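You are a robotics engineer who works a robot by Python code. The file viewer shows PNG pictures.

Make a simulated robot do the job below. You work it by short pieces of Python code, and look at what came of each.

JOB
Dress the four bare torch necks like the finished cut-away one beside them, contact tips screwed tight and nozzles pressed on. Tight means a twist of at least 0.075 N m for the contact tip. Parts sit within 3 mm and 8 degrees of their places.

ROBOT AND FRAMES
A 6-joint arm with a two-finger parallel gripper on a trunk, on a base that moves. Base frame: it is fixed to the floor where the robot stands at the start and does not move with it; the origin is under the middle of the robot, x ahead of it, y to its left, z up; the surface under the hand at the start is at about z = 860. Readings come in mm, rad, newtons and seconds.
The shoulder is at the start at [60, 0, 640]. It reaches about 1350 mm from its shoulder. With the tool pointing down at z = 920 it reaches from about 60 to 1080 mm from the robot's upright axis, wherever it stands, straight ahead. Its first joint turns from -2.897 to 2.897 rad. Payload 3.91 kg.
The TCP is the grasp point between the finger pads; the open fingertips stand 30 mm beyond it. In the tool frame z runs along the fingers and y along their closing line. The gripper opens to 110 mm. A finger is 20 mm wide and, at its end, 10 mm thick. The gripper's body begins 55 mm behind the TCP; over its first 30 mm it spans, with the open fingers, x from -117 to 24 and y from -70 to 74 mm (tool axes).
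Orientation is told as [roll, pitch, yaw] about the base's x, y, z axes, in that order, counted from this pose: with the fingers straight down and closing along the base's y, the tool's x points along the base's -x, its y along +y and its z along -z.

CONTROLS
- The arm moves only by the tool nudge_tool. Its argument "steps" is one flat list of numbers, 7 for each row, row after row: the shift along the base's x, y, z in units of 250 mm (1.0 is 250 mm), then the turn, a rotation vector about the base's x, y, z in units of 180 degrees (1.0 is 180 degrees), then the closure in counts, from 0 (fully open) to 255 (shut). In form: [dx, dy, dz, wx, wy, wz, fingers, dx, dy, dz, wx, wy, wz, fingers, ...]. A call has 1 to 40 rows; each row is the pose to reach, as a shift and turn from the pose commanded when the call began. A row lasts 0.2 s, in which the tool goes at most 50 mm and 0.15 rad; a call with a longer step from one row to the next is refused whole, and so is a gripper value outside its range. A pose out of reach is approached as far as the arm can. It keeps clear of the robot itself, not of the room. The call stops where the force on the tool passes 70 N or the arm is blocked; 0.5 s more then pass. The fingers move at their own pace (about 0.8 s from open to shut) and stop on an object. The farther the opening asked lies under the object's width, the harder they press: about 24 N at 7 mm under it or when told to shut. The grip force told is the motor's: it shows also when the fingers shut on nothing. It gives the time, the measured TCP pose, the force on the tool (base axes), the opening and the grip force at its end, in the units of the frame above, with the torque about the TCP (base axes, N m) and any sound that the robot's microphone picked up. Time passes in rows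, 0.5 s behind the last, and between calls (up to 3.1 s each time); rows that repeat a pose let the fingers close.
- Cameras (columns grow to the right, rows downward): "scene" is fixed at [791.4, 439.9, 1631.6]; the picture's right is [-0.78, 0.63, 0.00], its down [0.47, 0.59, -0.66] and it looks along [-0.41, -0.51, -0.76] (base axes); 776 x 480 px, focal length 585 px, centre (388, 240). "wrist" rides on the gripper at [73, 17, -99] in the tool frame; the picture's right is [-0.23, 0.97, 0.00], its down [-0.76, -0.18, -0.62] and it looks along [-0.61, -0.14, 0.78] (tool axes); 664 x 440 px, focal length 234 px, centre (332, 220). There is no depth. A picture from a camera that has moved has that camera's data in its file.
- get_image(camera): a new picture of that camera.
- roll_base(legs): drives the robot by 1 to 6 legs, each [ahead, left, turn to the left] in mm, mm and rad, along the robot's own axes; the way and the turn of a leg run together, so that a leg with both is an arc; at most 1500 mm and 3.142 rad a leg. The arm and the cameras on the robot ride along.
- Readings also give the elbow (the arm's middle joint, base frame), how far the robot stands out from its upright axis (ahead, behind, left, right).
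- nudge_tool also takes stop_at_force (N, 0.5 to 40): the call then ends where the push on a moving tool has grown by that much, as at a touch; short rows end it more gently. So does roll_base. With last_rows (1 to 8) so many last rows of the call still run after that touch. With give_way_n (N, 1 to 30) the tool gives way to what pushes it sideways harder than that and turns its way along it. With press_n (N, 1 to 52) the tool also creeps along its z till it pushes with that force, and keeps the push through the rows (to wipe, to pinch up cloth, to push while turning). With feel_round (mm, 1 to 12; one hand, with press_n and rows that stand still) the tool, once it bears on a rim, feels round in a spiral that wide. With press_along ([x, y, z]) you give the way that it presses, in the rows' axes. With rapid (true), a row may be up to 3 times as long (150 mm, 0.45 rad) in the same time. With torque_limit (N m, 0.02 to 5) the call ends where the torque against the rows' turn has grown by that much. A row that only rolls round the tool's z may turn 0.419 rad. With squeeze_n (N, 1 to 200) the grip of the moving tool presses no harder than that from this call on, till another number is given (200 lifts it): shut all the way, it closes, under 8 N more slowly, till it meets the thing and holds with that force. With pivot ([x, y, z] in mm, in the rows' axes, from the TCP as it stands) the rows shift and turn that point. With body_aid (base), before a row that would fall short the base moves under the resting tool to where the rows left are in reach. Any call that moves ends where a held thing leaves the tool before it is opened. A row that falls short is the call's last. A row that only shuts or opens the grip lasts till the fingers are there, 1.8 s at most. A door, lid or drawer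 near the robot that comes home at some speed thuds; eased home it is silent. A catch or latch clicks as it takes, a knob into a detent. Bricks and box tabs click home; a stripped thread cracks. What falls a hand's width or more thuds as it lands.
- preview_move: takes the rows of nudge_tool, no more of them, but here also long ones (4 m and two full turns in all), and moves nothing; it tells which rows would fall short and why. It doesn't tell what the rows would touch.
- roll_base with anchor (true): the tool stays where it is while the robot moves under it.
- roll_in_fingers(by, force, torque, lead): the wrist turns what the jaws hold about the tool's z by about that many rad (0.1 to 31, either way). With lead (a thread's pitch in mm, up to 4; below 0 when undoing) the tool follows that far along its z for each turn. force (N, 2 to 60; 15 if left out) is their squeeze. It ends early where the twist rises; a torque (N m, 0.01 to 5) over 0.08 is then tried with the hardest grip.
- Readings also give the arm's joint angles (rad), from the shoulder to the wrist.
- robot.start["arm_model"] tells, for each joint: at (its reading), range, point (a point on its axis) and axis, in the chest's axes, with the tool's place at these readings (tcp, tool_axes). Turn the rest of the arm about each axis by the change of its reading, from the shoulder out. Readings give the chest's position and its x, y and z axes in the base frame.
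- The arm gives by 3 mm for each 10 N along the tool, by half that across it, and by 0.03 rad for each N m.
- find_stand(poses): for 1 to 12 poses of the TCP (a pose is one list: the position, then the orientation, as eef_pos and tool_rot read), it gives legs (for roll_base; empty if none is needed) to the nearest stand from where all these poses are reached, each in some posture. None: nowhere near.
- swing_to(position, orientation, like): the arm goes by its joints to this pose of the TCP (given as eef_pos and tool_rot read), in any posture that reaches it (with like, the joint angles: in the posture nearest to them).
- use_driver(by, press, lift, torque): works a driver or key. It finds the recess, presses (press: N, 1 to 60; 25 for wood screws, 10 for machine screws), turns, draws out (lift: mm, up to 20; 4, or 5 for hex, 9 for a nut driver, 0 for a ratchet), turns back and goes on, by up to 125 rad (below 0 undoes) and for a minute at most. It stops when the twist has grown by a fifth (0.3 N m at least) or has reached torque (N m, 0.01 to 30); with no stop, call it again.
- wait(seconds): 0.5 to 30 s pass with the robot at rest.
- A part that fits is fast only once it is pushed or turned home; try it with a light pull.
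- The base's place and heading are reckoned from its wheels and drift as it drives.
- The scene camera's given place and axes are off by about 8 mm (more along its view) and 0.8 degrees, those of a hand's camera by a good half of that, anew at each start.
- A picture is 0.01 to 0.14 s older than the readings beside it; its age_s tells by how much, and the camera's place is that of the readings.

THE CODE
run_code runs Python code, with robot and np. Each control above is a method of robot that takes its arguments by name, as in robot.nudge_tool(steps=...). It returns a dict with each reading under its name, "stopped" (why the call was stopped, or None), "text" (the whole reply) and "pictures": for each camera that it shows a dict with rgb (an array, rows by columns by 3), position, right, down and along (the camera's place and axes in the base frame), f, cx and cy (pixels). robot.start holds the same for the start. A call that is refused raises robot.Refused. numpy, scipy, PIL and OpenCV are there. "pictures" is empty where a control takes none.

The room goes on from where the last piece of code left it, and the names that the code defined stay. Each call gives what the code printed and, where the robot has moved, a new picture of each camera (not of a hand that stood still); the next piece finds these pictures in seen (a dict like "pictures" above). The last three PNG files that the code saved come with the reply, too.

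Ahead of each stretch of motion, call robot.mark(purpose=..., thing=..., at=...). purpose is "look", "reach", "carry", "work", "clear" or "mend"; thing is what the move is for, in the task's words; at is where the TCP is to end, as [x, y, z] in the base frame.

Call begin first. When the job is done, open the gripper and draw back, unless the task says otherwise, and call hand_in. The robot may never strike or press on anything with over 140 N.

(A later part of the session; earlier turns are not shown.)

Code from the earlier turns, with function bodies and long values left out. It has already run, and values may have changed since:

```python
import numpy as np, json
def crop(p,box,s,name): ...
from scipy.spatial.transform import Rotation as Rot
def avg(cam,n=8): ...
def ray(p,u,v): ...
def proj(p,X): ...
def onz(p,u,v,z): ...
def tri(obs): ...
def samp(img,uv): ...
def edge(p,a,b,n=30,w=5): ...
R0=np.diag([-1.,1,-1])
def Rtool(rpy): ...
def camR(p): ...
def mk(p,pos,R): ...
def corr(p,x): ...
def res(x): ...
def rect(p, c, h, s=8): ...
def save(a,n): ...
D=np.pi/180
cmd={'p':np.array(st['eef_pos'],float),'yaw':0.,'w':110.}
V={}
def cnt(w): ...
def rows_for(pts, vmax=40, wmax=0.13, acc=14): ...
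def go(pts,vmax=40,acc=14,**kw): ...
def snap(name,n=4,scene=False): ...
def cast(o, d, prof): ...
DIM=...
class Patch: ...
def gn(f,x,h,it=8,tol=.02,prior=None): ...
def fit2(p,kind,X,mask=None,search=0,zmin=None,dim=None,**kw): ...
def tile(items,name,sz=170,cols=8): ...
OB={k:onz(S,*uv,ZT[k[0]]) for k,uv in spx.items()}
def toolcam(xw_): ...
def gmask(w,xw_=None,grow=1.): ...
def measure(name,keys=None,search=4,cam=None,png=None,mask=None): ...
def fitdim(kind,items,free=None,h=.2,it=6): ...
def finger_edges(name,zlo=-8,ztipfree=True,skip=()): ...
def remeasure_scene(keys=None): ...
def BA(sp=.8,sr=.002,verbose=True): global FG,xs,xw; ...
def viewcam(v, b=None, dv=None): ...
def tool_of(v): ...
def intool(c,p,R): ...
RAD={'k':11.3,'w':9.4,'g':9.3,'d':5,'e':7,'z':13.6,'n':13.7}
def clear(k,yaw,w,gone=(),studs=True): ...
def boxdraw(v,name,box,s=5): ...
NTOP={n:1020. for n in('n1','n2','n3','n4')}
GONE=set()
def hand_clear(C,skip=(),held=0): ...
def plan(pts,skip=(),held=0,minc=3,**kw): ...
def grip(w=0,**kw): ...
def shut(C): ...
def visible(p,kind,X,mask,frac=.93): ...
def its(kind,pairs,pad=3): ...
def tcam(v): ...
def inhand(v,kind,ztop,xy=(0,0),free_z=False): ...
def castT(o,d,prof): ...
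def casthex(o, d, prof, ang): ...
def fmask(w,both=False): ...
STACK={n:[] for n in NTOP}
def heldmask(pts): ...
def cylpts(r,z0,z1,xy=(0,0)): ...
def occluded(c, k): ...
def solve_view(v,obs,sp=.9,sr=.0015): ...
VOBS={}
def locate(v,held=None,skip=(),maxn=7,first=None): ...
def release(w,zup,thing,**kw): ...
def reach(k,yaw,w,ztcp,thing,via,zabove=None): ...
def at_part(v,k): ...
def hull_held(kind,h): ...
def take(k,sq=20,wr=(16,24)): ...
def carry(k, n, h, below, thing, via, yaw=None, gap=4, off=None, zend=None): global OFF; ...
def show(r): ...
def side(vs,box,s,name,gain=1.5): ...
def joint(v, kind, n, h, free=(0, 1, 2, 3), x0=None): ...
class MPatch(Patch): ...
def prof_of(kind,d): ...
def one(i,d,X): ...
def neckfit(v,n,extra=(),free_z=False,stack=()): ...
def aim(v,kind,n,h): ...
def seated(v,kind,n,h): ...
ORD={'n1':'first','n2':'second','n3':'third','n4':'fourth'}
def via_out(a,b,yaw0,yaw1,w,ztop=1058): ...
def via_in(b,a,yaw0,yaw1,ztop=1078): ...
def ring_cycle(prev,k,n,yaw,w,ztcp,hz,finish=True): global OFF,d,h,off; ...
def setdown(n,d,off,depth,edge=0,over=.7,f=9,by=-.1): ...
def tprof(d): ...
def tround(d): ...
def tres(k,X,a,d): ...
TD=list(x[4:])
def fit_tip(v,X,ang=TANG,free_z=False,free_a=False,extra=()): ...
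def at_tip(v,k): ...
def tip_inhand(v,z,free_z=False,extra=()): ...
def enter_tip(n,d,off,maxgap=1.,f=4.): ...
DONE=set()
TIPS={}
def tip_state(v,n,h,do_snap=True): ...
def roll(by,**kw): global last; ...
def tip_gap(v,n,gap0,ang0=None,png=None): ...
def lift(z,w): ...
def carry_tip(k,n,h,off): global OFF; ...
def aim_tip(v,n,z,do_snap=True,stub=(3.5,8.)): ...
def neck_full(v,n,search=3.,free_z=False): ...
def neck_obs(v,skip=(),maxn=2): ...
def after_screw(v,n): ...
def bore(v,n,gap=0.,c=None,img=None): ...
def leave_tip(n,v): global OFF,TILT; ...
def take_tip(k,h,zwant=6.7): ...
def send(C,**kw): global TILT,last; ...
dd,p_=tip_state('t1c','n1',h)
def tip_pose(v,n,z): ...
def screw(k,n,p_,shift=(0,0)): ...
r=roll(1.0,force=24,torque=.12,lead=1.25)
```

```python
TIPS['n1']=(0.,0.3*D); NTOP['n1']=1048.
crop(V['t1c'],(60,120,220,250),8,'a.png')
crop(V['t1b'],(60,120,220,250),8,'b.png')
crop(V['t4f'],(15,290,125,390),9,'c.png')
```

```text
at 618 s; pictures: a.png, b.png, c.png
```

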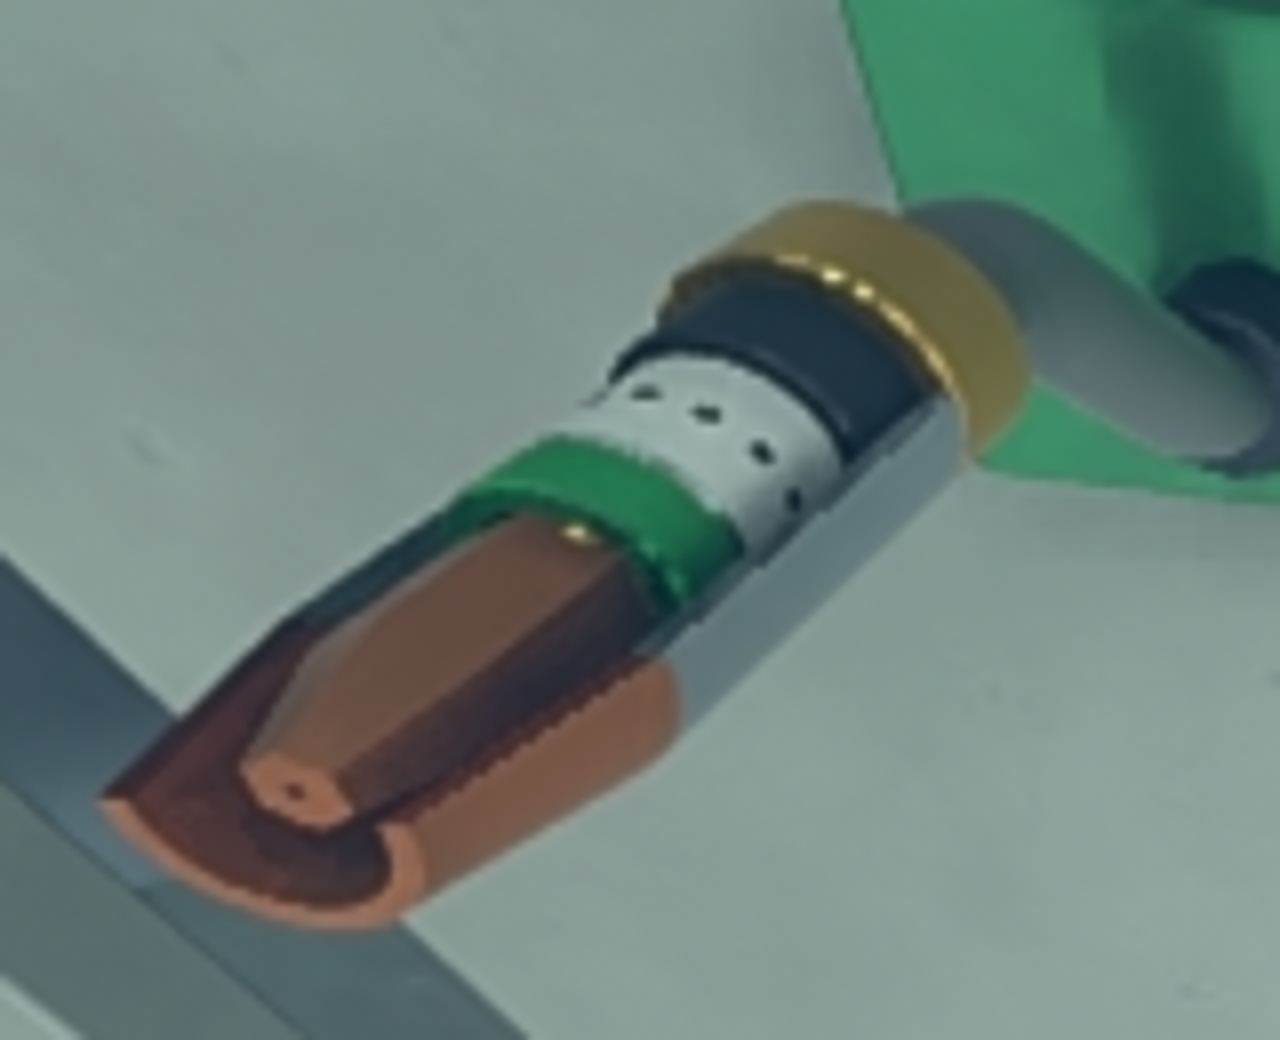

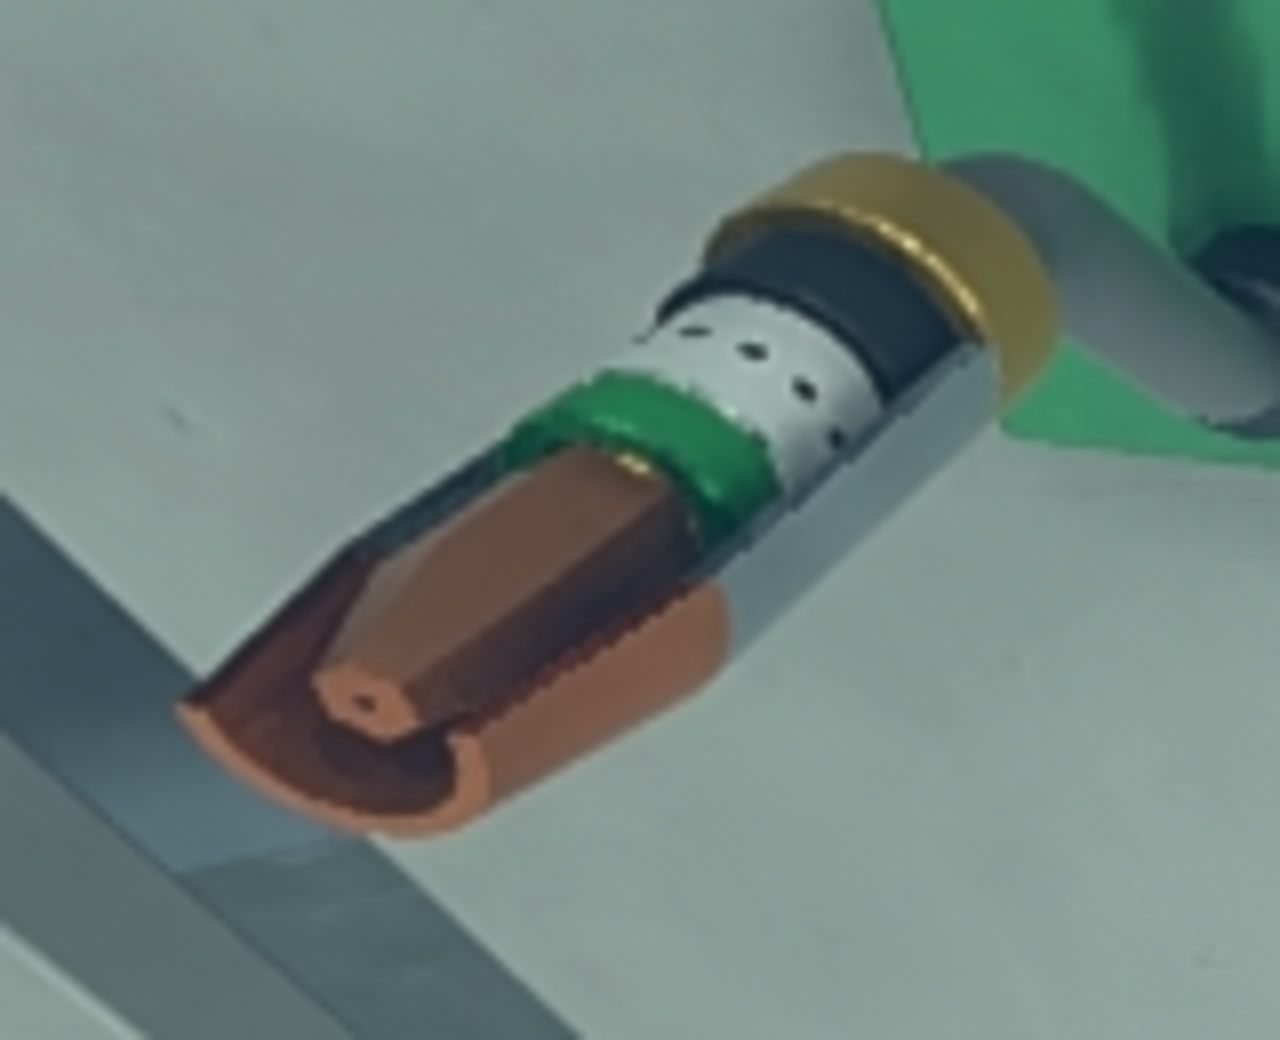

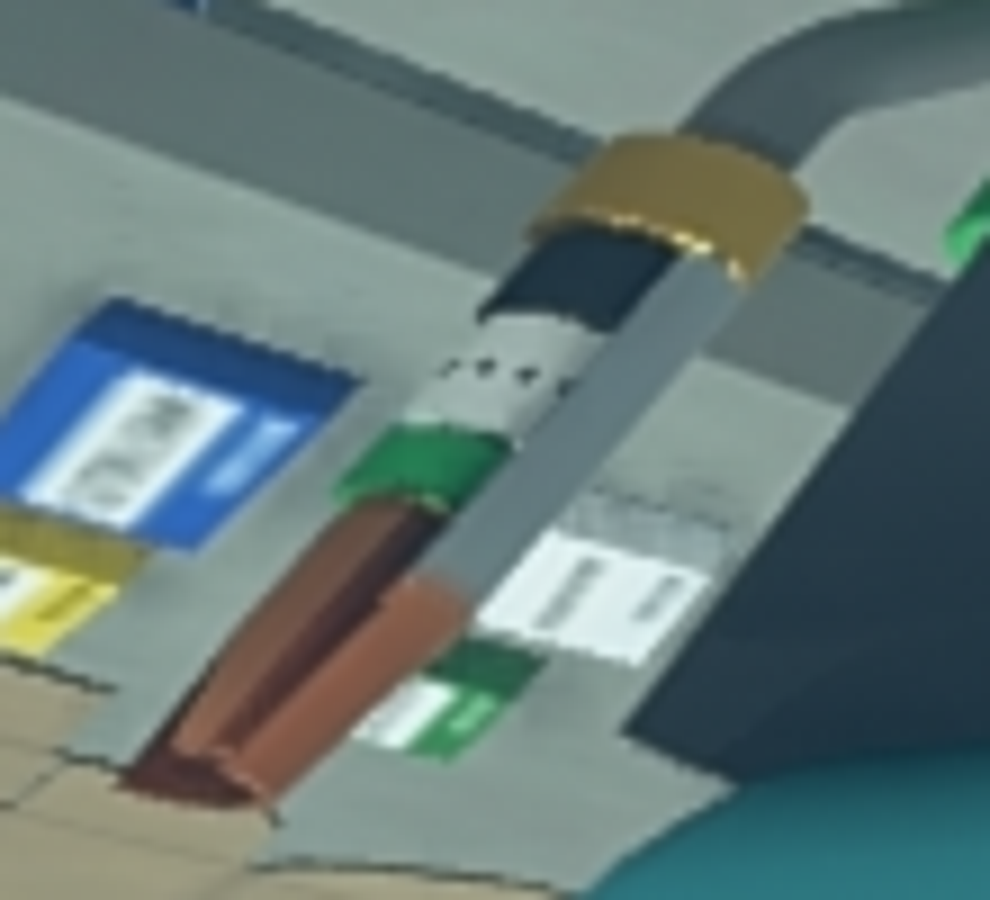

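```python
DIM['z'][4]=67.6; RAD['z']=14
YZ=-95.7*D
leave_tip('n1','t1f'); OFF=np.array([-1.3,0.,3.])
reach('z1',YZ,42,914,'nozzle for the first torch neck',[(570,-195,1082,-85*D,40),(510,-232,1020,YZ,42)],zabove=972)
def zprof(): rt,ri,hc,ro,h=DIM['z']; return [(11.7,-h),(ro,-h),(ro,-hc),(rt,0),(ri,0),(11.7,-hc),(11.7,-h)]
def fit_noz(v,X,free_z=False,R=None,extra=(),zmin=None):
    w=V[v]['r']['grip_width']; X=np.array(X,float); pr=zprof()
    for it in range(2):
        pa=MPatch(viewcam(v),X,pr[1:4],pad=3,mask=fmask(w)).fingers(w); ob=lambda y:[(np.r_[y[:2],y[2] if free_z else X[2]],pr,R,None)]+list(extra)
        y,e=gn(lambda y:pa.res(ob(y),None),X[:3 if free_z else 2],.2); o=ob(y); mv=np.linalg.norm(o[0][0]-X); X=o[0][0]
        if mv<.8: break
    return X,e,(pa,o,None)
def at_noz(v,k):
    snap(v,5); X,e,i=fit_noz(v,OB[k]); p_,R_=locate(v,first={k:proj(viewcam(v),X)},skip=(k,))
    X,e,i=fit_noz(v,OB[k]); X2,e2,i2=fit_noz(v,OB[k],True); a=R_.T@(X-p_); b=R_.T@(X2-p_)
    print(' nozzle top in tool',a.round(2),round(e,1),'free',b.round(2),round(e2,1),'tilt',(R_[:2,2]*1e3).round(1)); tile([i,i2],'a.png',sz=300,cols=2); return (a+b)/2
h=at_noz('z1a','z1')
```

```text
{'clock': 619.4, 'eef_pos': [646.6, -154.7, 1088.6], 'tool_rot': [-0.004, 0.012, -1.103], 'wrist_force': [0.5, 0.7, -0.6], 'moment': [0.0, 0.0, 0.0], 'grip_width': 24.4, 'grip_force': 0.0} cmd [ 645.83 -155.63 1085.5 ] -63.2
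 tilt [-9.   8.9] [-9.5  8.6]
 correct [-0.00744212 -0.00784293]
rows 12 {'housing': (25.0, 'sample'), 'body': (37.4, 'z1'), 'cam': (62.4, 'z2'), 'finger': (8.6, 'n1'), 'fingerup': (27.8, 'n1')}
{'clock': 622.3, 'eef_pos': [502.2, -237.5, 915.3], 'tool_rot': [0.0, -0.003, -1.672], 'wrist_force': [0.4, -0.2, -0.3], 'moment': [-0.01, 0.02, -0.03], 'grip_width': 41.6, 'grip_force': 0.0} cmd [ 502.12 -237.21  911.  ] -95.7
 view z1a {'z1': [0.1, -0.1], 'z2': [-0.1, 0.0]} [0.09 0.07 0.17]
 tool [ 501.81 -237.45  914.91] [ 0.5 -0.2] off [-0.31 -0.24  3.91]
 nozzle top in tool [  0.03  -1.08 -16.67] 4.4 free [  0.13  -1.02 -16.68] 4.5 tilt [ 0.5 -0.2]
at 622 s; pictures: scene, wrist, a.png
```

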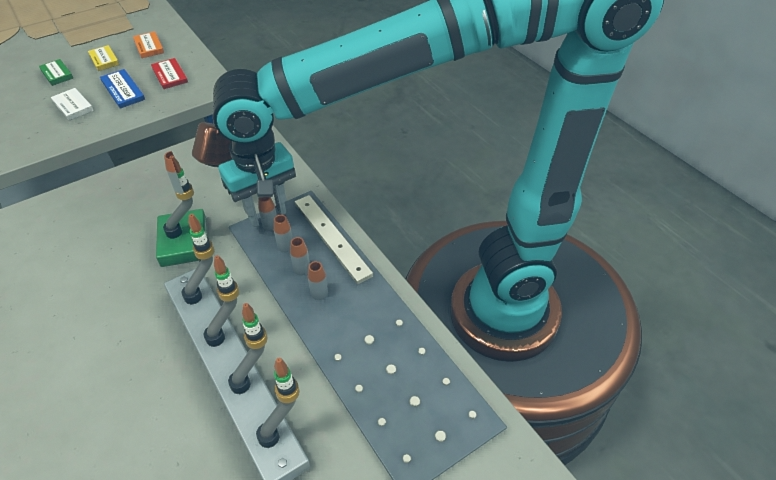

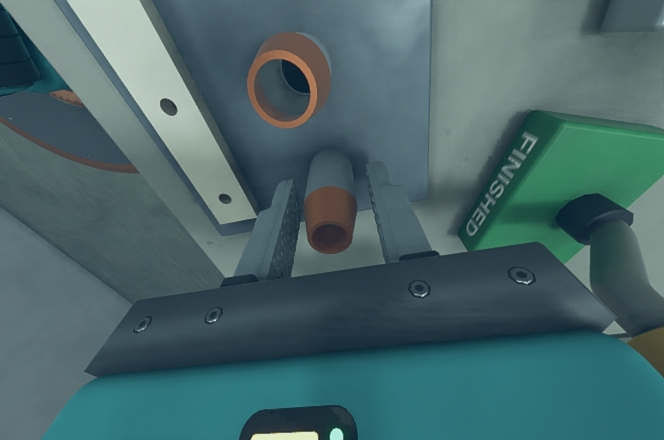

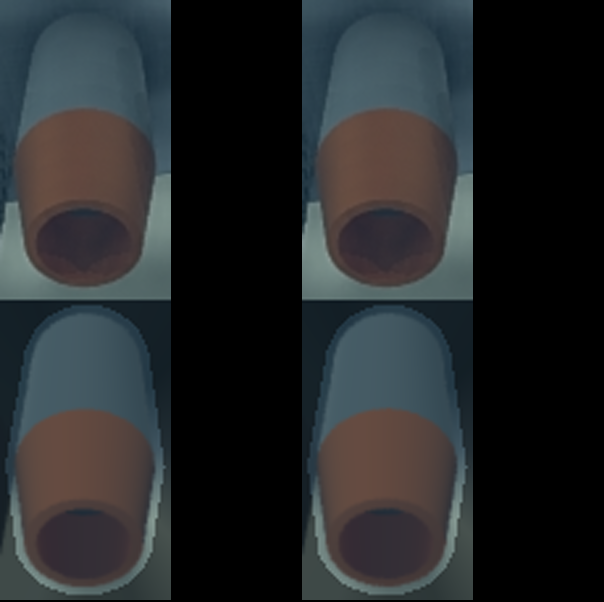

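```python
def take_noz(k,h):
    R=Rtool([0,0,cmd['yaw']]); q=cmd['p']+R@[0,h[1]*.8,0]
    r=send([[*q,cmd['yaw'],35],[*q,cmd['yaw'],0]],squeeze_n=200) if abs(h[1])>.6 else grip(0,squeeze_n=200)
    assert 24<r['grip_width']<29.5 and r['grip_force']>10; GONE.add(k); return r
def carry_noz(k,n,h,off):
    global OFF
    OFF=np.array(off); yaw=cmd['yaw']; X=cmd['p']+OFF; N=OB[n]-Rtool([0,0,yaw])@[h[0],0,0]; w=27.; cmd['w']=w; below=h[2]+DIM['z'][4]
    zc=1048+below; robot.mark(purpose='carry',thing='nozzle onto the %s torch neck'%ORD[n],at=[float(N[0]),float(N[1]),float(983.4+below)])
    a=X[:2]; b=N[:2]
    C=plan([(X[0],X[1],X[2]+40,yaw,w),(*(a+(b-a)*.15),1055,yaw,w),(*(a+(b-a)*.68),zc+26,yaw,w),(N[0],N[1],zc+18,yaw,w),(N[0],N[1],zc+4,yaw,w),(N[0],N[1],1024+below,yaw,w)],held=below-30,skip=(k,n),vmax=36,acc=8,minc=8)
    P_=C[:,:3]+OFF; print(np.c_[np.linalg.norm(P_[:,:2]-b,axis=1),P_[:,2]-below-1048].round(1)[-8:].tolist())
    return send(shut(C))
def noz_state(v,n,h,do_snap=True,free_z=False):
    if do_snap: snap(v,6,True)
    w=V[v]['r']['grip_width']; pr=zprof(); held=cylpts(15.5,h[2]-.5,h[2]+68+55)
    p_,R_=locate(v,held=held,maxn=5); hh=np.array([h[0],-.1,h[2]]); prn=prof_of('n',DIM['n'])
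    def nk(N): return [(N,prn,None,None)]+[(N+[0,0,dz],prof_of(k,DIM[k])[:-1],None,None) for k,dz in STACK[n]]+[(N+[0,0,TD[3]],tprof(TD),None,TIPS[n][1])]
    pa=MPatch(viewcam(v),p_+R_@hh,pr[1:4],pad=2.5,mask=fmask(w)).fingers(w)
    ob=lambda y:[(p_+R_@[y[0],y[1],y[2]],pr,R_@Rot.from_rotvec([0,y[3]/67.6,0]).as_matrix()@R0,None)]+nk(OB[n])
    y,e1=gn(lambda y:pa.res(ob(y),None),np.r_[hh,0],.2); i1=(pa,ob(y),None); print(' nozzle top in hand',y[:3].round(2),'bottom x',round(y[0]+y[3],2),round(e1,1))
    for it in range(2):
        p_,R_=tool_of(v); noz=ob(y)[:1]
        pb=MPatch(viewcam(v),OB[n],prn[:3]+[(11.3,-25),(9.5,-10)],pad=2.5,mask=fmask(w)).fingers(w)
        x,e2=gn(lambda x:pb.res(nk(np.r_[x,OB[n][2]])+noz,None),OB[n][:2],.2); X=np.r_[x,OB[n][2]]
        if it==0: VOBS[v][n]=proj(viewcam(v),X); print(' ',*solve_view(v,VOBS[v]))
    b=p_+R_@[y[0]+y[3],y[1],y[2]+DIM['z'][4]]; d=X-[0,0,DIM['n'][4]]-b
    print(' collar - nozzle bottom',d.round(2),round(e2,1),'neck in tool',(R_.T@(X-p_)).round(2),'top z',round((p_+R_@y[:3])[2],2),'off',(p_-cmd['p']).round(2),'tilt',(R_[:2,2]*1e3).round(1))
    tile([i1,(pb,nk(X)+noz,None)],'a.png',sz=330,cols=2); return y,d,p_-cmd['p']
take_noz('z1',h)
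carry_noz('z1','n1',h,(-.9,0,3.))
y,d,off=noz_state('z1b','n1',h)
```

```text
{'clock': 623.2, 'eef_pos': [501.7, -238.8, 914.1], 'tool_rot': [-0.002, -0.001, -1.672], 'wrist_force': [-0.3, 0.0, 0.2], 'moment': [0.02, 0.02, -0.01], 'grip_width': 28.2, 'grip_force': 24.5} cmd [ 501.28 -237.12  911.  ] -95.7
rows 15 {'housing': (23.5, 'sample'), 'body': (38.8, 'sample'), 'cam': (62.4, 'z2'), 'finger': (35.6, 'z2'), 'fingerup': (35.0, 'z2'), 'held': (31.2, 'z2')}
[[110.2, -3.8], [84.2, 16.1], [53.3, 26.0], [20.6, 24.0], [0.0, 13.2], [0.0, -6.5], [0.0, -18.9], [0.0, -24.0]]
{'clock': 626.7, 'eef_pos': [644.6, -155.1, 1075.4], 'tool_rot': [-0.002, -0.001, -1.672], 'wrist_force': [0.0, 0.4, -1.1], 'moment': [0.0, -0.03, 0.02], 'grip_width': 28.2, 'grip_force': 24.2} cmd [ 645.54 -156.18 1071.93] -95.7
 view z1b {'z4': [-0.0, 0.1], 'z3': [-0.0, -0.1], 'z2': [0.0, -0.0]} [0.37 0.31 0.5 ]
 tool [ 645.56 -155.93 1075.32] [-3.5  1.3] off [0.02 0.25 3.4 ]
 nozzle top in hand [ -0.28  -0.18 -17.09] bottom x -0.11 4.8
  {'z4': [-0.0, 0.0], 'z3': [0.0, -0.1], 'z2': [0.1, 0.1], 'n1': [-0.1, -0.0]} [0.17 0.23 0.38]
 collar - nozzle bottom [ -0.29  -0.31 -41.04] 6.0 neck in tool [-0.45 -0.42 55.09] top z 1092.08 off [-0.27  0.37  3.06] tilt [-3.1  1.2]
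at 627 s; pictures: scene, wrist, a.png
```

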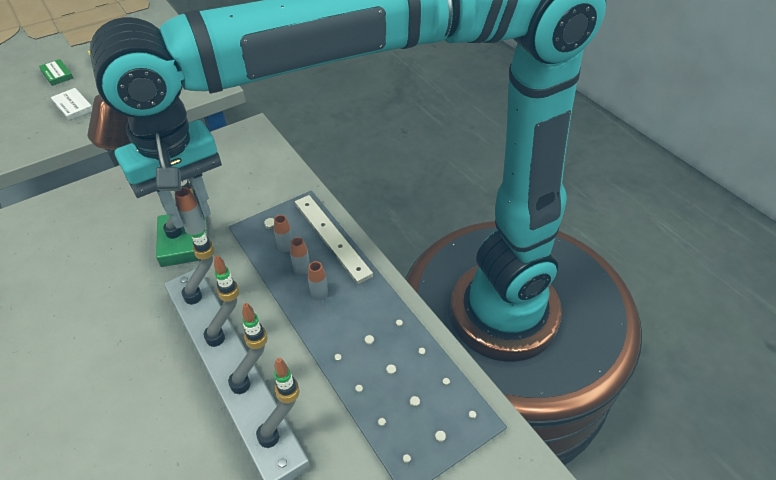

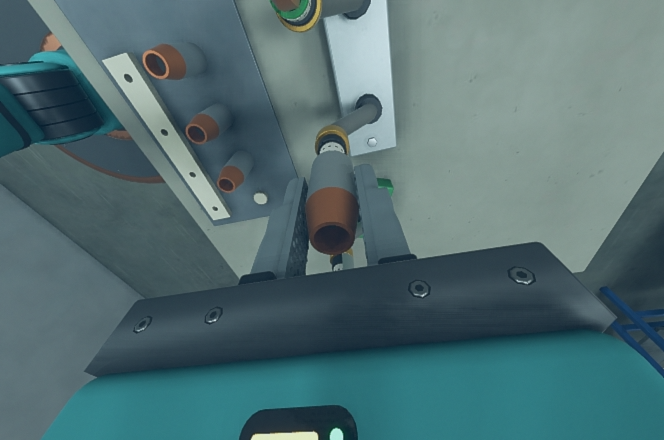

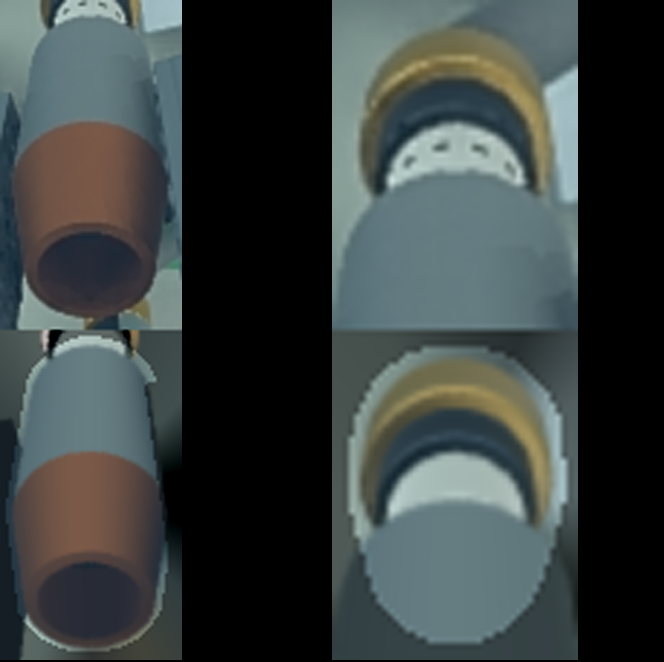

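```python
def slide_noz(d,c,f=8):
    q=cmd['p'].copy(); tot=-d[2]; e=tot-11.3; z0=last['eef_pos'][2]
    dz=list(np.linspace(2,e-2,int(np.ceil((e-4)/4.8))+1))+list(np.arange(e,tot+1.6,1.6))
    r=send([[q[0]+c[0],q[1]+c[1],q[2]-a,cmd['yaw'],0] for a in dz],stop_at_force=f)
    went=z0-r['eef_pos'][2]
    if r['stopped']: cmd['p'][2]=q[2]-went-.3*max(r['wrist_force'][2],0)
    print(' rows',np.round(dz,1),'went',round(went,1),'of',round(tot,1)); return r
r=slide_noz(d,d[:2]+[.15,.1])
y,d,off=noz_state('z1c','n1',y[:3])
```

```text
{'clock': 629.2, 'eef_pos': [645.2, -156.3, 1048.4], 'tool_rot': [-0.005, 0.001, -1.673], 'wrist_force': [-0.2, 0.7, -2.4], 'moment': [-0.06, 0.08, -0.03], 'grip_width': 28.2, 'grip_force': 24.0} cmd [ 645.4  -156.39 1029.39] -95.7
   >> stopped in row 10: the force on the tool changed by as much as was asked; the commanded pose now lies on the row's line, as far along as the tool got
 rows [ 2.   6.3 10.6 14.9 19.2 23.4 27.7 29.7 31.3 32.9 34.5 36.1 37.7 39.3
 40.9 42.5] went 27.0 of 41.0
 view z1c {'z4': [-0.0, 0.1], 'z3': [0.0, -0.0], 'z2': [-0.1, -0.1]} [0.34 0.27 0.43]
 tool [ 644.93 -156.2  1048.99] [-5.6 -0. ] off [-0.47  0.19  4.06]
 nozzle top in hand [ -0.55  -0.06 -17.27] bottom x 0.62 4.4
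  {'z4': [-0.0, -0.0], 'z3': [0.1, -0.0], 'z2': [0.0, -0.1], 'n1': [-0.1, 0.1]} [0.14 0.2  0.32]
 collar - nozzle bottom [  0.35  -0.47 -15.17] 4.6 neck in tool [ 0.19  0.25 29.03] top z 1066.21 off [-0.8   0.12  4.01] tilt [-4.5  0.6]
at 629 s; pictures: scene, wrist, a.png
```

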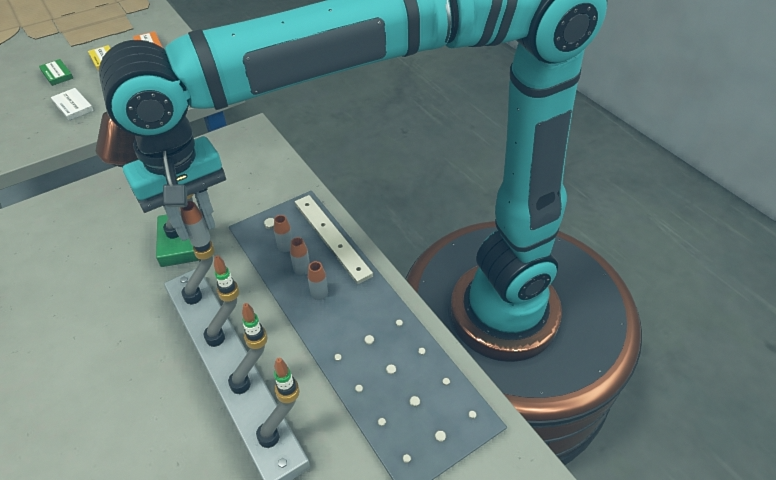

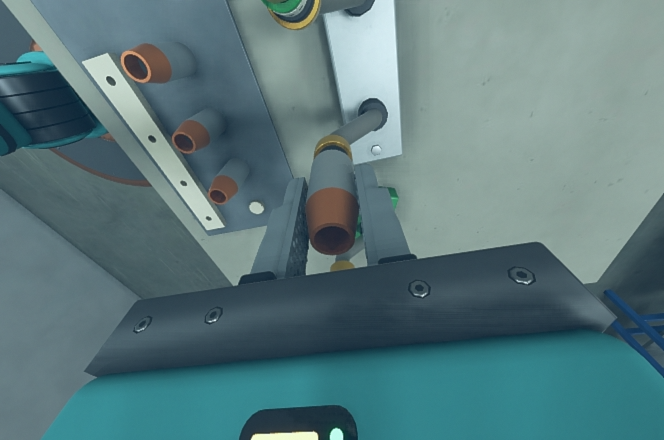

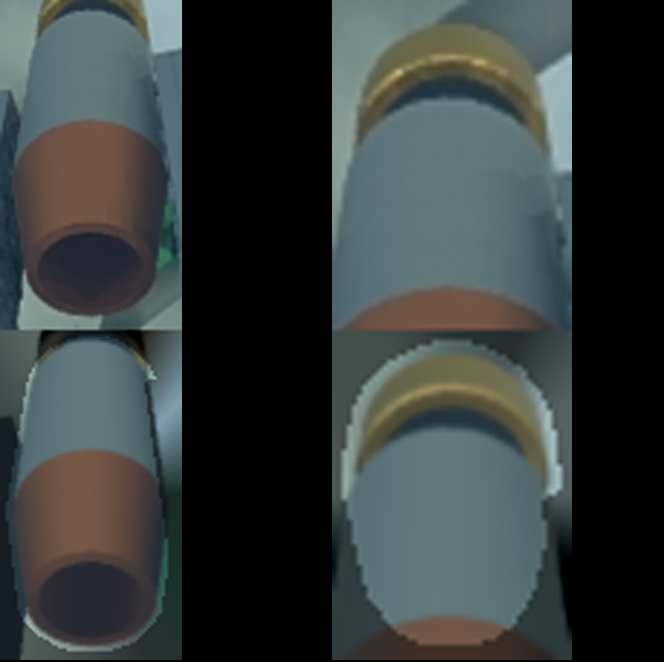

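```python
robot.mark(purpose='work',thing='press the nozzle onto the first torch neck',at=[644.7,-156.1,1033.8])
q=cmd['p'].copy(); z0=last['eef_pos'][2]
dz=list(np.arange(2,21.1,1.9))+[21,21,21]
r=send([[q[0],q[1],q[2]-a,cmd['yaw'],0] for a in dz],stop_at_force=25)
print(z0-r['eef_pos'][2])
if r['stopped']: cmd['p'][2]=q[2]-(z0-r['eef_pos'][2])-.3*r['wrist_force'][2]
y,d,off=noz_state('z1d','n1',y[:3])
```

```text
{'clock': 632.1, 'eef_pos': [644.9, -156.6, 1035.3], 'tool_rot': [-0.001, -0.004, -1.675], 'wrist_force': [-0.5, -0.8, 13.7], 'moment': [-0.03, 0.06, 0.01], 'grip_width': 28.2, 'grip_force': 24.0} cmd [ 645.4  -156.39 1023.93] -95.7
   >> mean force: [-0.03, -0.1, 13.39] | heard: snap
13.100000000000136
 view z1d {'z4': [0.0, 0.0], 'z3': [0.0, 0.0], 'z2': [-0.1, -0.1]} [0.31 0.26 0.4 ]
 tool [ 645.01 -155.85 1034.57] [-0.1 -1.5] off [-0.39  0.53 10.64]
 nozzle top in hand [ -0.8   -0.24 -17.03] bottom x 0.07 4.3
  {'z4': [0.0, -0.0], 'z3': [0.1, -0.0], 'z2': [-0.0, -0.1], 'n1': [-0.1, 0.1]} [0.13 0.2  0.3 ]
 collar - nozzle bottom [ 0.16 -0.1  -0.63] 3.8 neck in tool [-0.06 -0.04 14.74] top z 1051.67 off [-0.62  0.44 10.71] tilt [ 0.9 -1.4]
at 632 s; pictures: scene, wrist, a.png
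```

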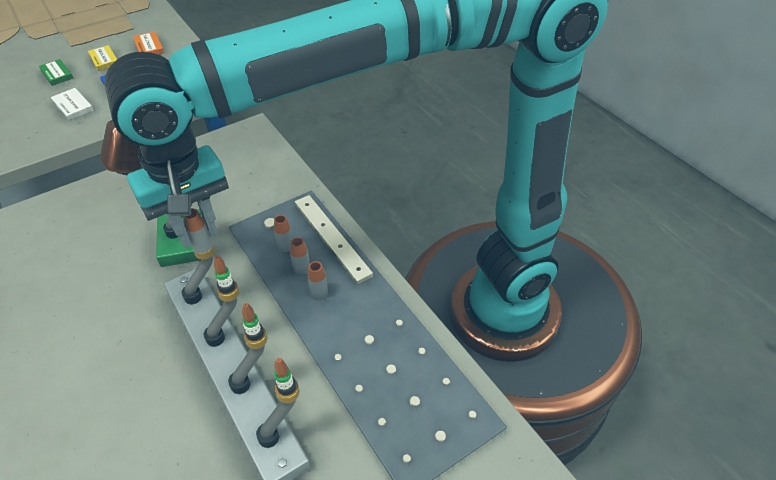

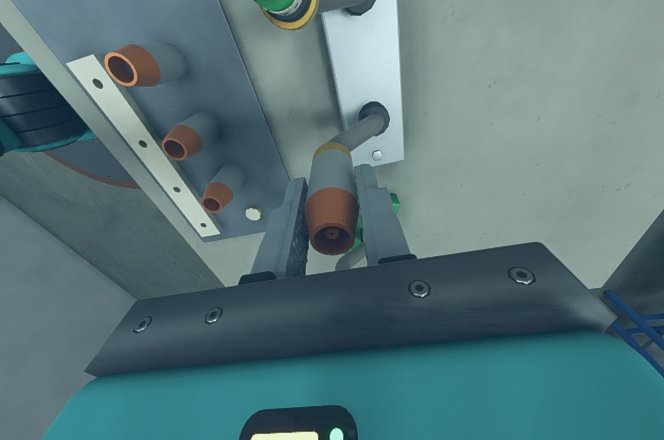

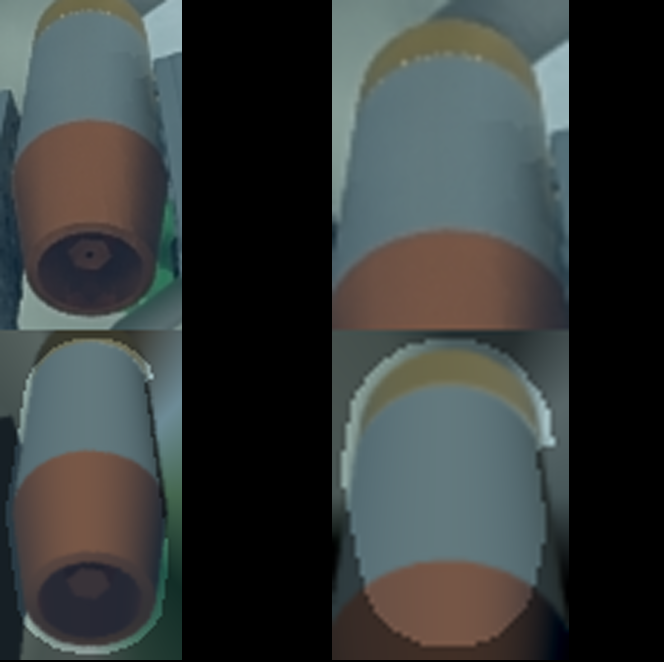

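```python
def pull(n,up):
    robot.mark(purpose='work',thing='light pull on the nozzle of the %s torch neck'%ORD[n],at=[float(OB[n][0]),float(OB[n][1]),float(last['eef_pos'][2])])
    q=cmd['p'].copy(); return send([[q[0],q[1],q[2]+a,cmd['yaw'],0] for a in(up*.35,up*.7,up*.92,up,up,up,up)],stop_at_force=30)
r=pull('n1',9.8)
y,d,off=noz_state('z1e','n1',y[:3])
```

```text
{'clock': 633.7, 'eef_pos': [645.0, -156.8, 1035.4], 'tool_rot': [-0.004, 0.002, -1.675], 'wrist_force': [1.3, 2.8, -9.8], 'moment': [0.07, -0.02, -0.01], 'grip_width': 28.2, 'grip_force': 23.9} cmd [ 645.4  -156.39 1033.73] -95.7
   >> mean force: [0.16, 2.68, -9.07]
 view z1e {'z4': [0.0, -0.0], 'z3': [-0.0, -0.1], 'z2': [0.0, 0.1]} [0.33 0.26 0.4 ]
 tool [ 644.99 -156.26 1034.4 ] [-3.4  3.9] off [-0.41  0.13  0.67]
 nozzle top in hand [ -0.55  -0.13 -17.28] bottom x 0.07 4.2
  {'z4': [0.0, -0.0], 'z3': [-0.0, -0.1], 'z2': [0.1, 0.1], 'n1': [-0.0, 0.0]} [0.13 0.19 0.29]
 collar - nozzle bottom [ 0.07 -0.04 -0.69] 3.8 neck in tool [ 0.18 -0.16 14.55] top z 1051.72 off [-0.5   0.08  0.72] tilt [-2.5  4.3]
at 634 s; pictures: scene, wrist, a.png
```

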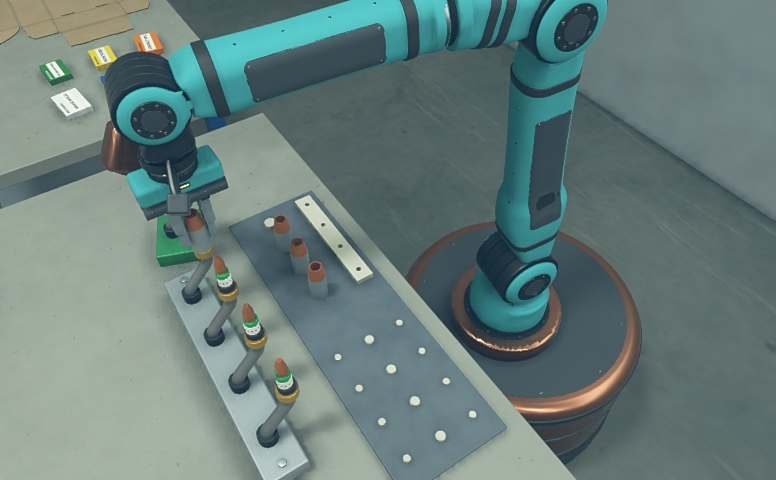

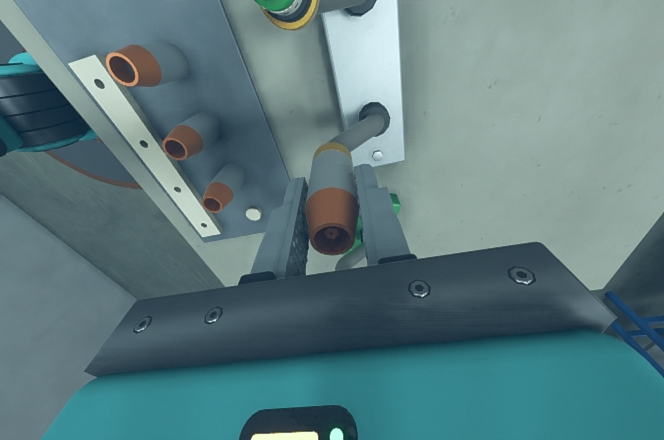

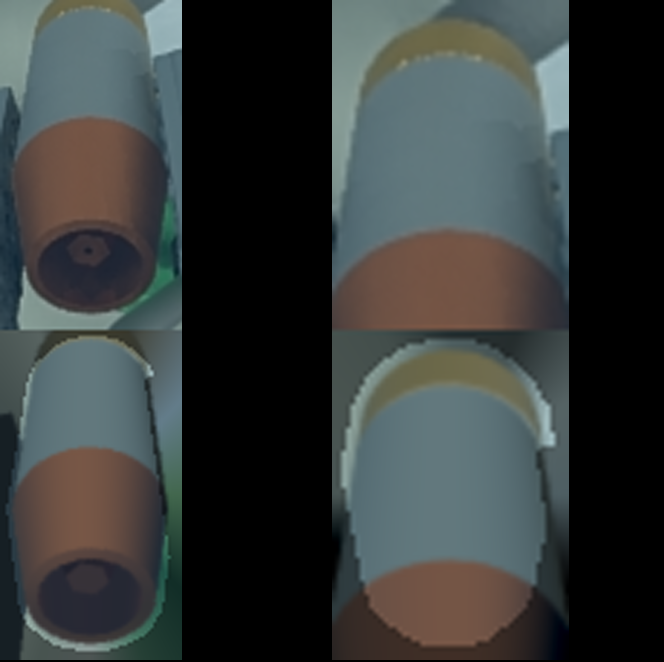

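```python
DONE.add('n1'); NTOP['n1']=1052.
def next_noz(prev,k,n):
    global OFF,h,y,d,off
    release(42,1092,'nozzle on the %s torch neck'%ORD[prev])
    a=OB[prev][:2]; b=OB[k][:2]
    reach(k,YZ,42,914,'nozzle for the %s torch neck'%ORD[n],[(*(a+(b-a)*.5),1086,YZ,42),(*(a+(b-a)*.95),1015,YZ,42)],zabove=972)
    h=at_noz(k+'a',k); assert abs(h[0])<2.5 and abs(h[1])<2.5 and -21<h[2]<-13
    o1=tool_of(k+'a')[0]-cmd['p']
    take_noz(k,h)
    carry_noz(k,n,h,(OFF[0],OFF[1],(o1[2]+OFF[2])/2-.3))
    y,d,off=noz_state(k+'b',n,h)
OFF=np.array([-.5,.1,4.6])
next_noz('n1','z2','n2')
```

```text
{'clock': 636.5, 'eef_pos': [643.9, -155.3, 1091.4], 'tool_rot': [-0.004, 0.002, -1.675], 'wrist_force': [0.2, 0.9, -0.7], 'moment': [0.01, -0.01, -0.02], 'grip_width': 42.1, 'grip_force': 0.1} cmd [ 645.4  -156.39 1087.4 ] -95.7
rows 10 {'housing': (22.1, 'sample'), 'body': (37.4, 'z2'), 'cam': (62.4, 'z3'), 'finger': (7.1, 'n1'), 'fingerup': (25.4, 'n1')}
{'clock': 639.0, 'eef_pos': [504.6, -177.2, 913.6], 'tool_rot': [0.002, 0.001, -1.675], 'wrist_force': [-0.6, -0.2, -0.5], 'moment': [0.02, -0.01, 0.0], 'grip_width': 42.1, 'grip_force': 0.1} cmd [ 507.34 -177.6   909.4 ] -95.7
 view z2a {'z2': [0.0, 0.0], 'z3': [-0.0, -0.0]} [0.08 0.07 0.16]
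 tool [ 504.36 -177.    913.56] [ 1.1 -0.5] off [-2.98  0.6   4.16]
 nozzle top in tool [ -0.24   2.54 -18.01] 5.4 free [ -0.44   2.5  -17.68] 5.4 tilt [ 1.  -0.6]
Traceback (most recent call last):
  File "code82", line 14, in <module>
    next_noz('n1','z2','n2')
    ~~~~~~~~^^^^^^^^^^^^^^^^
  File "code82", line 8, in next_noz
    h=at_noz(k+'a',k); assert abs(h[0])<2.5 and abs(h[1])<2.5 and -21<h[2]<-13
                              ^^^^^^^^^^^^^^^^^^^^^^^^^^^^^^^^^^^^^^^^^^^^^^^^
AssertionError
at 639 s; pictures: scene, wrist, a.png
```

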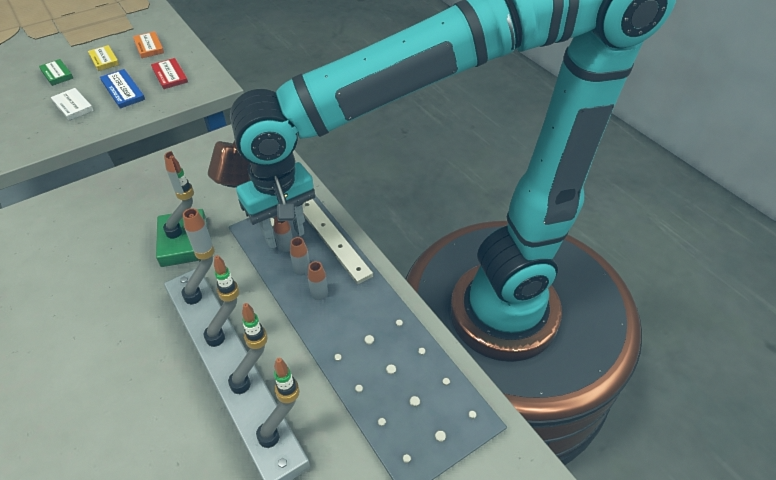

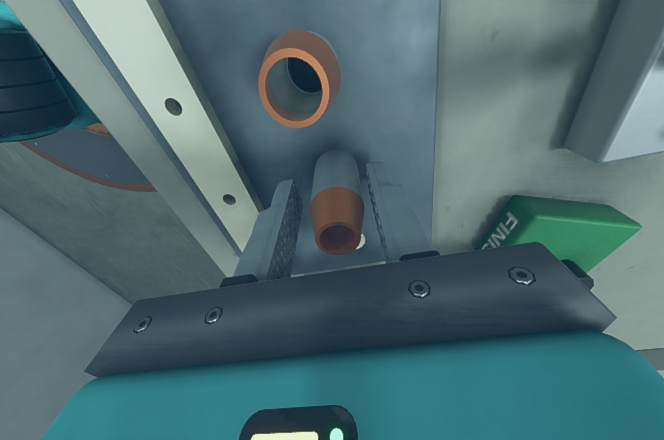

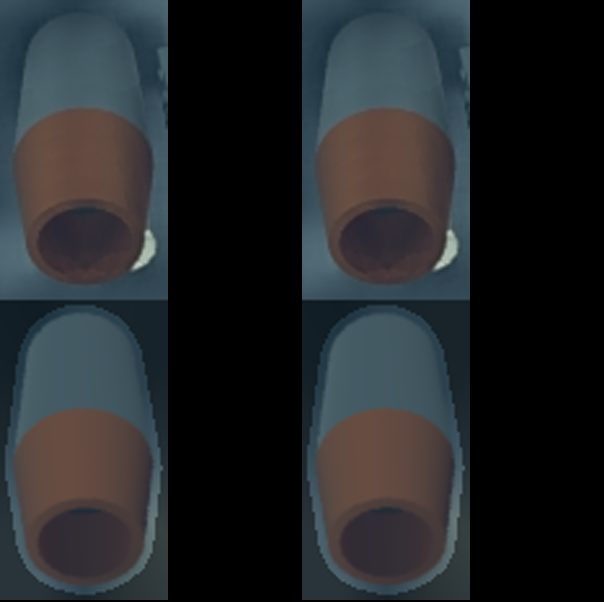

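```python
take_noz('z2',h)
carry_noz('z2','n2',h,(-1.3,.3,4.1))
y,d,off=noz_state('z2b','n2',h)
```

```text
{'clock': 639.7, 'eef_pos': [508.2, -178.4, 913.8], 'tool_rot': [0.0, 0.001, -1.675], 'wrist_force': [-0.7, 1.0, 1.0], 'moment': [0.02, 0.04, 0.02], 'grip_width': 27.9, 'grip_force': 24.1} cmd [ 509.35 -177.8   909.4 ] -95.7
rows 15 {'housing': (19.8, 'sample'), 'body': (42.9, 'z3'), 'cam': (61.9, 'z3'), 'finger': (35.3, 'z3'), 'fingerup': (34.9, 'z3'), 'held': (30.8, 'z3')}
[[118.5, -0.4], [89.9, 17.9], [57.1, 26.0], [23.1, 24.1], [0.0, 14.6], [0.0, -5.8], [0.0, -18.7], [0.0, -24.0]]
{'clock': 643.2, 'eef_pos': [654.5, -65.8, 1073.8], 'tool_rot': [0.002, 0.001, -1.675], 'wrist_force': [0.8, -0.6, -1.2], 'moment': [-0.02, 0.01, 0.02], 'grip_width': 28.2, 'grip_force': 24.1} cmd [ 654.88  -66.56 1069.66] -95.7
 view z2b {'z4': [-0.0, -0.0], 'z3': [0.0, -0.1], 'd1': [0.1, -0.0], 'e1': [-0.1, 0.0], 'd5': [-0.0, 0.0]} [0.3  0.32 0.38]
 tool [ 654.07  -66.56 1073.55] [1.5 0.4] off [-0.81  0.01  3.9 ]
 nozzle top in hand [ -0.2   -0.18 -17.96] bottom x -0.03 4.0
  {'z4': [-0.0, -0.0], 'z3': [0.0, -0.1], 'd1': [0.1, -0.0], 'e1': [-0.1, 0.0], 'd5': [-0.0, 0.0], 'n2': [-0.0, 0.0]} [0.15 0.23 0.35]
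 collar - nozzle bottom [-4.000e-01 -4.000e-02 -4.048e+01] 6.3 neck in tool [-0.11 -0.57 53.65] top z 1091.52 off [-0.82  0.    3.9 ] tilt [1.5 0.3]
at 643 s; pictures: scene, wrist, a.png
```

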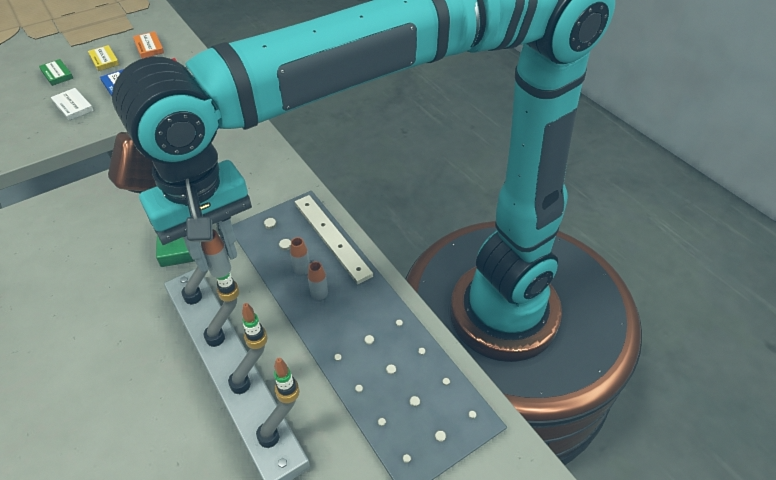

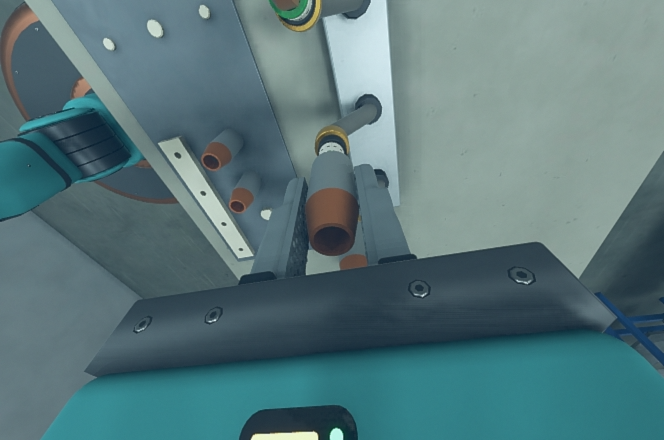

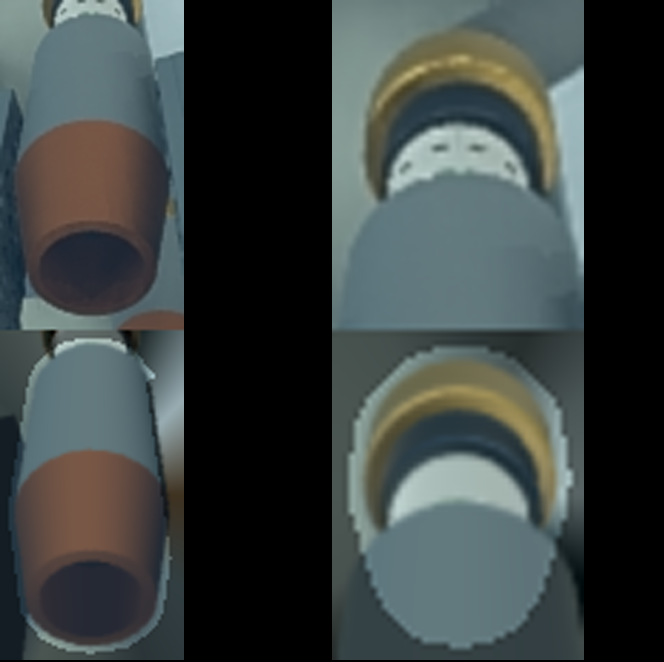

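```python
def press_noz(k,n,d,c):
    global y
    robot.mark(purpose='work',thing='press the nozzle onto the %s torch neck'%ORD[n],at=[float(OB[n][0]),float(OB[n][1]),float(last['eef_pos'][2]+d[2])])
    q=cmd['p'].copy(); tot=-d[2]; e=tot-17
    dz=list(np.linspace(2,e,int(np.ceil((e-2)/4.8))+1))+list(np.linspace(e,tot+5.6,12))[1:]+[tot+5.6]*3
    r=send([[q[0]+c[0],q[1]+c[1],q[2]-a,cmd['yaw'],0] for a in dz],stop_at_force=25)
    y,d2,off=noz_state(k+'c',n,y[:3])
    assert not r['stopped'] and d2[2]>-1.3 and 'snap' in r['text'],'check the seat'
    r=pull(n,.44*(r['mean force'][2]+6))
    y,d3,off=noz_state(k+'d',n,y[:3])
    assert d3[2]>-1.3 and r['mean force'][2]<-3,'check the pull'
    DONE.add(n); NTOP[n]=1052.; return off+[0,0,-.44*r['mean force'][2]]
o=press_noz('z2','n2',d,d[:2]+[.05,-.05]); print(o)
```

```text
{'clock': 647.4, 'eef_pos': [654.4, -65.7, 1033.5], 'tool_rot': [0.004, 0.001, -1.675], 'wrist_force': [0.0, -0.7, 14.2], 'moment': [-0.01, 0.05, 0.0], 'grip_width': 28.2, 'grip_force': 24.0} cmd [ 654.54  -66.65 1023.58] -95.7
   >> mean force: [0.38, -1.06, 13.79] | heard: snap
 view z2c {'z4': [-0.0, 0.0], 'z3': [-0.0, -0.1], 'e1': [0.0, 0.0], 'd5': [0.0, -0.0]} [0.28 0.3  0.36]
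 tool [ 654.06  -66.59 1033.35] [3.1 0.7] off [-0.48  0.07  9.77]
 nozzle top in hand [ -0.13  -0.16 -18.08] bottom x -0.24 4.0
  {'z4': [0.0, 0.0], 'z3': [0.1, -0.0], 'e1': [0.0, -0.0], 'd5': [-0.0, -0.0], 'n2': [-0.1, -0.0]} [0.13 0.23 0.33]
 collar - nozzle bottom [-0.3   0.17 -0.35] 3.9 neck in tool [-0.07 -0.34 13.41] top z 1051.39 off [-0.68  0.06  9.73] tilt [3.8 0.6]
{'clock': 649.0, 'eef_pos': [654.4, -65.8, 1033.5], 'tool_rot': [0.002, 0.001, -1.675], 'wrist_force': [1.6, 2.2, -8.7], 'moment': [0.03, 0.0, 0.06], 'grip_width': 28.2, 'grip_force': 24.1} cmd [ 654.54  -66.65 1032.29] -95.7
   >> mean force: [1.04, 1.29, -7.95]
 view z2d {'z4': [-0.0, -0.0], 'z3': [-0.0, -0.0], 'e1': [0.0, 0.0], 'd5': [0.0, -0.0]} [0.28 0.3  0.35]
 tool [ 654.16  -66.63 1033.42] [1.8 1.6] off [-0.37  0.02  1.14]
 nozzle top in hand [ -0.13  -0.16 -18.02] bottom x -0.27 4.0
  {'z4': [0.1, 0.0], 'z3': [0.1, 0.0], 'e1': [0.0, -0.0], 'd5': [-0.0, -0.1], 'n2': [-0.1, -0.0]} [0.13 0.23 0.33]
 collar - nozzle bottom [-0.34  0.19 -0.34] 3.9 neck in tool [-0.06 -0.43 13.46] top z 1051.38 off [-0.59  0.04  1.07] tilt [2.6 1.5]
[-0.58786611  0.04492015  4.57028166]
at 649 s; pictures: scene, wrist, a.png
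```

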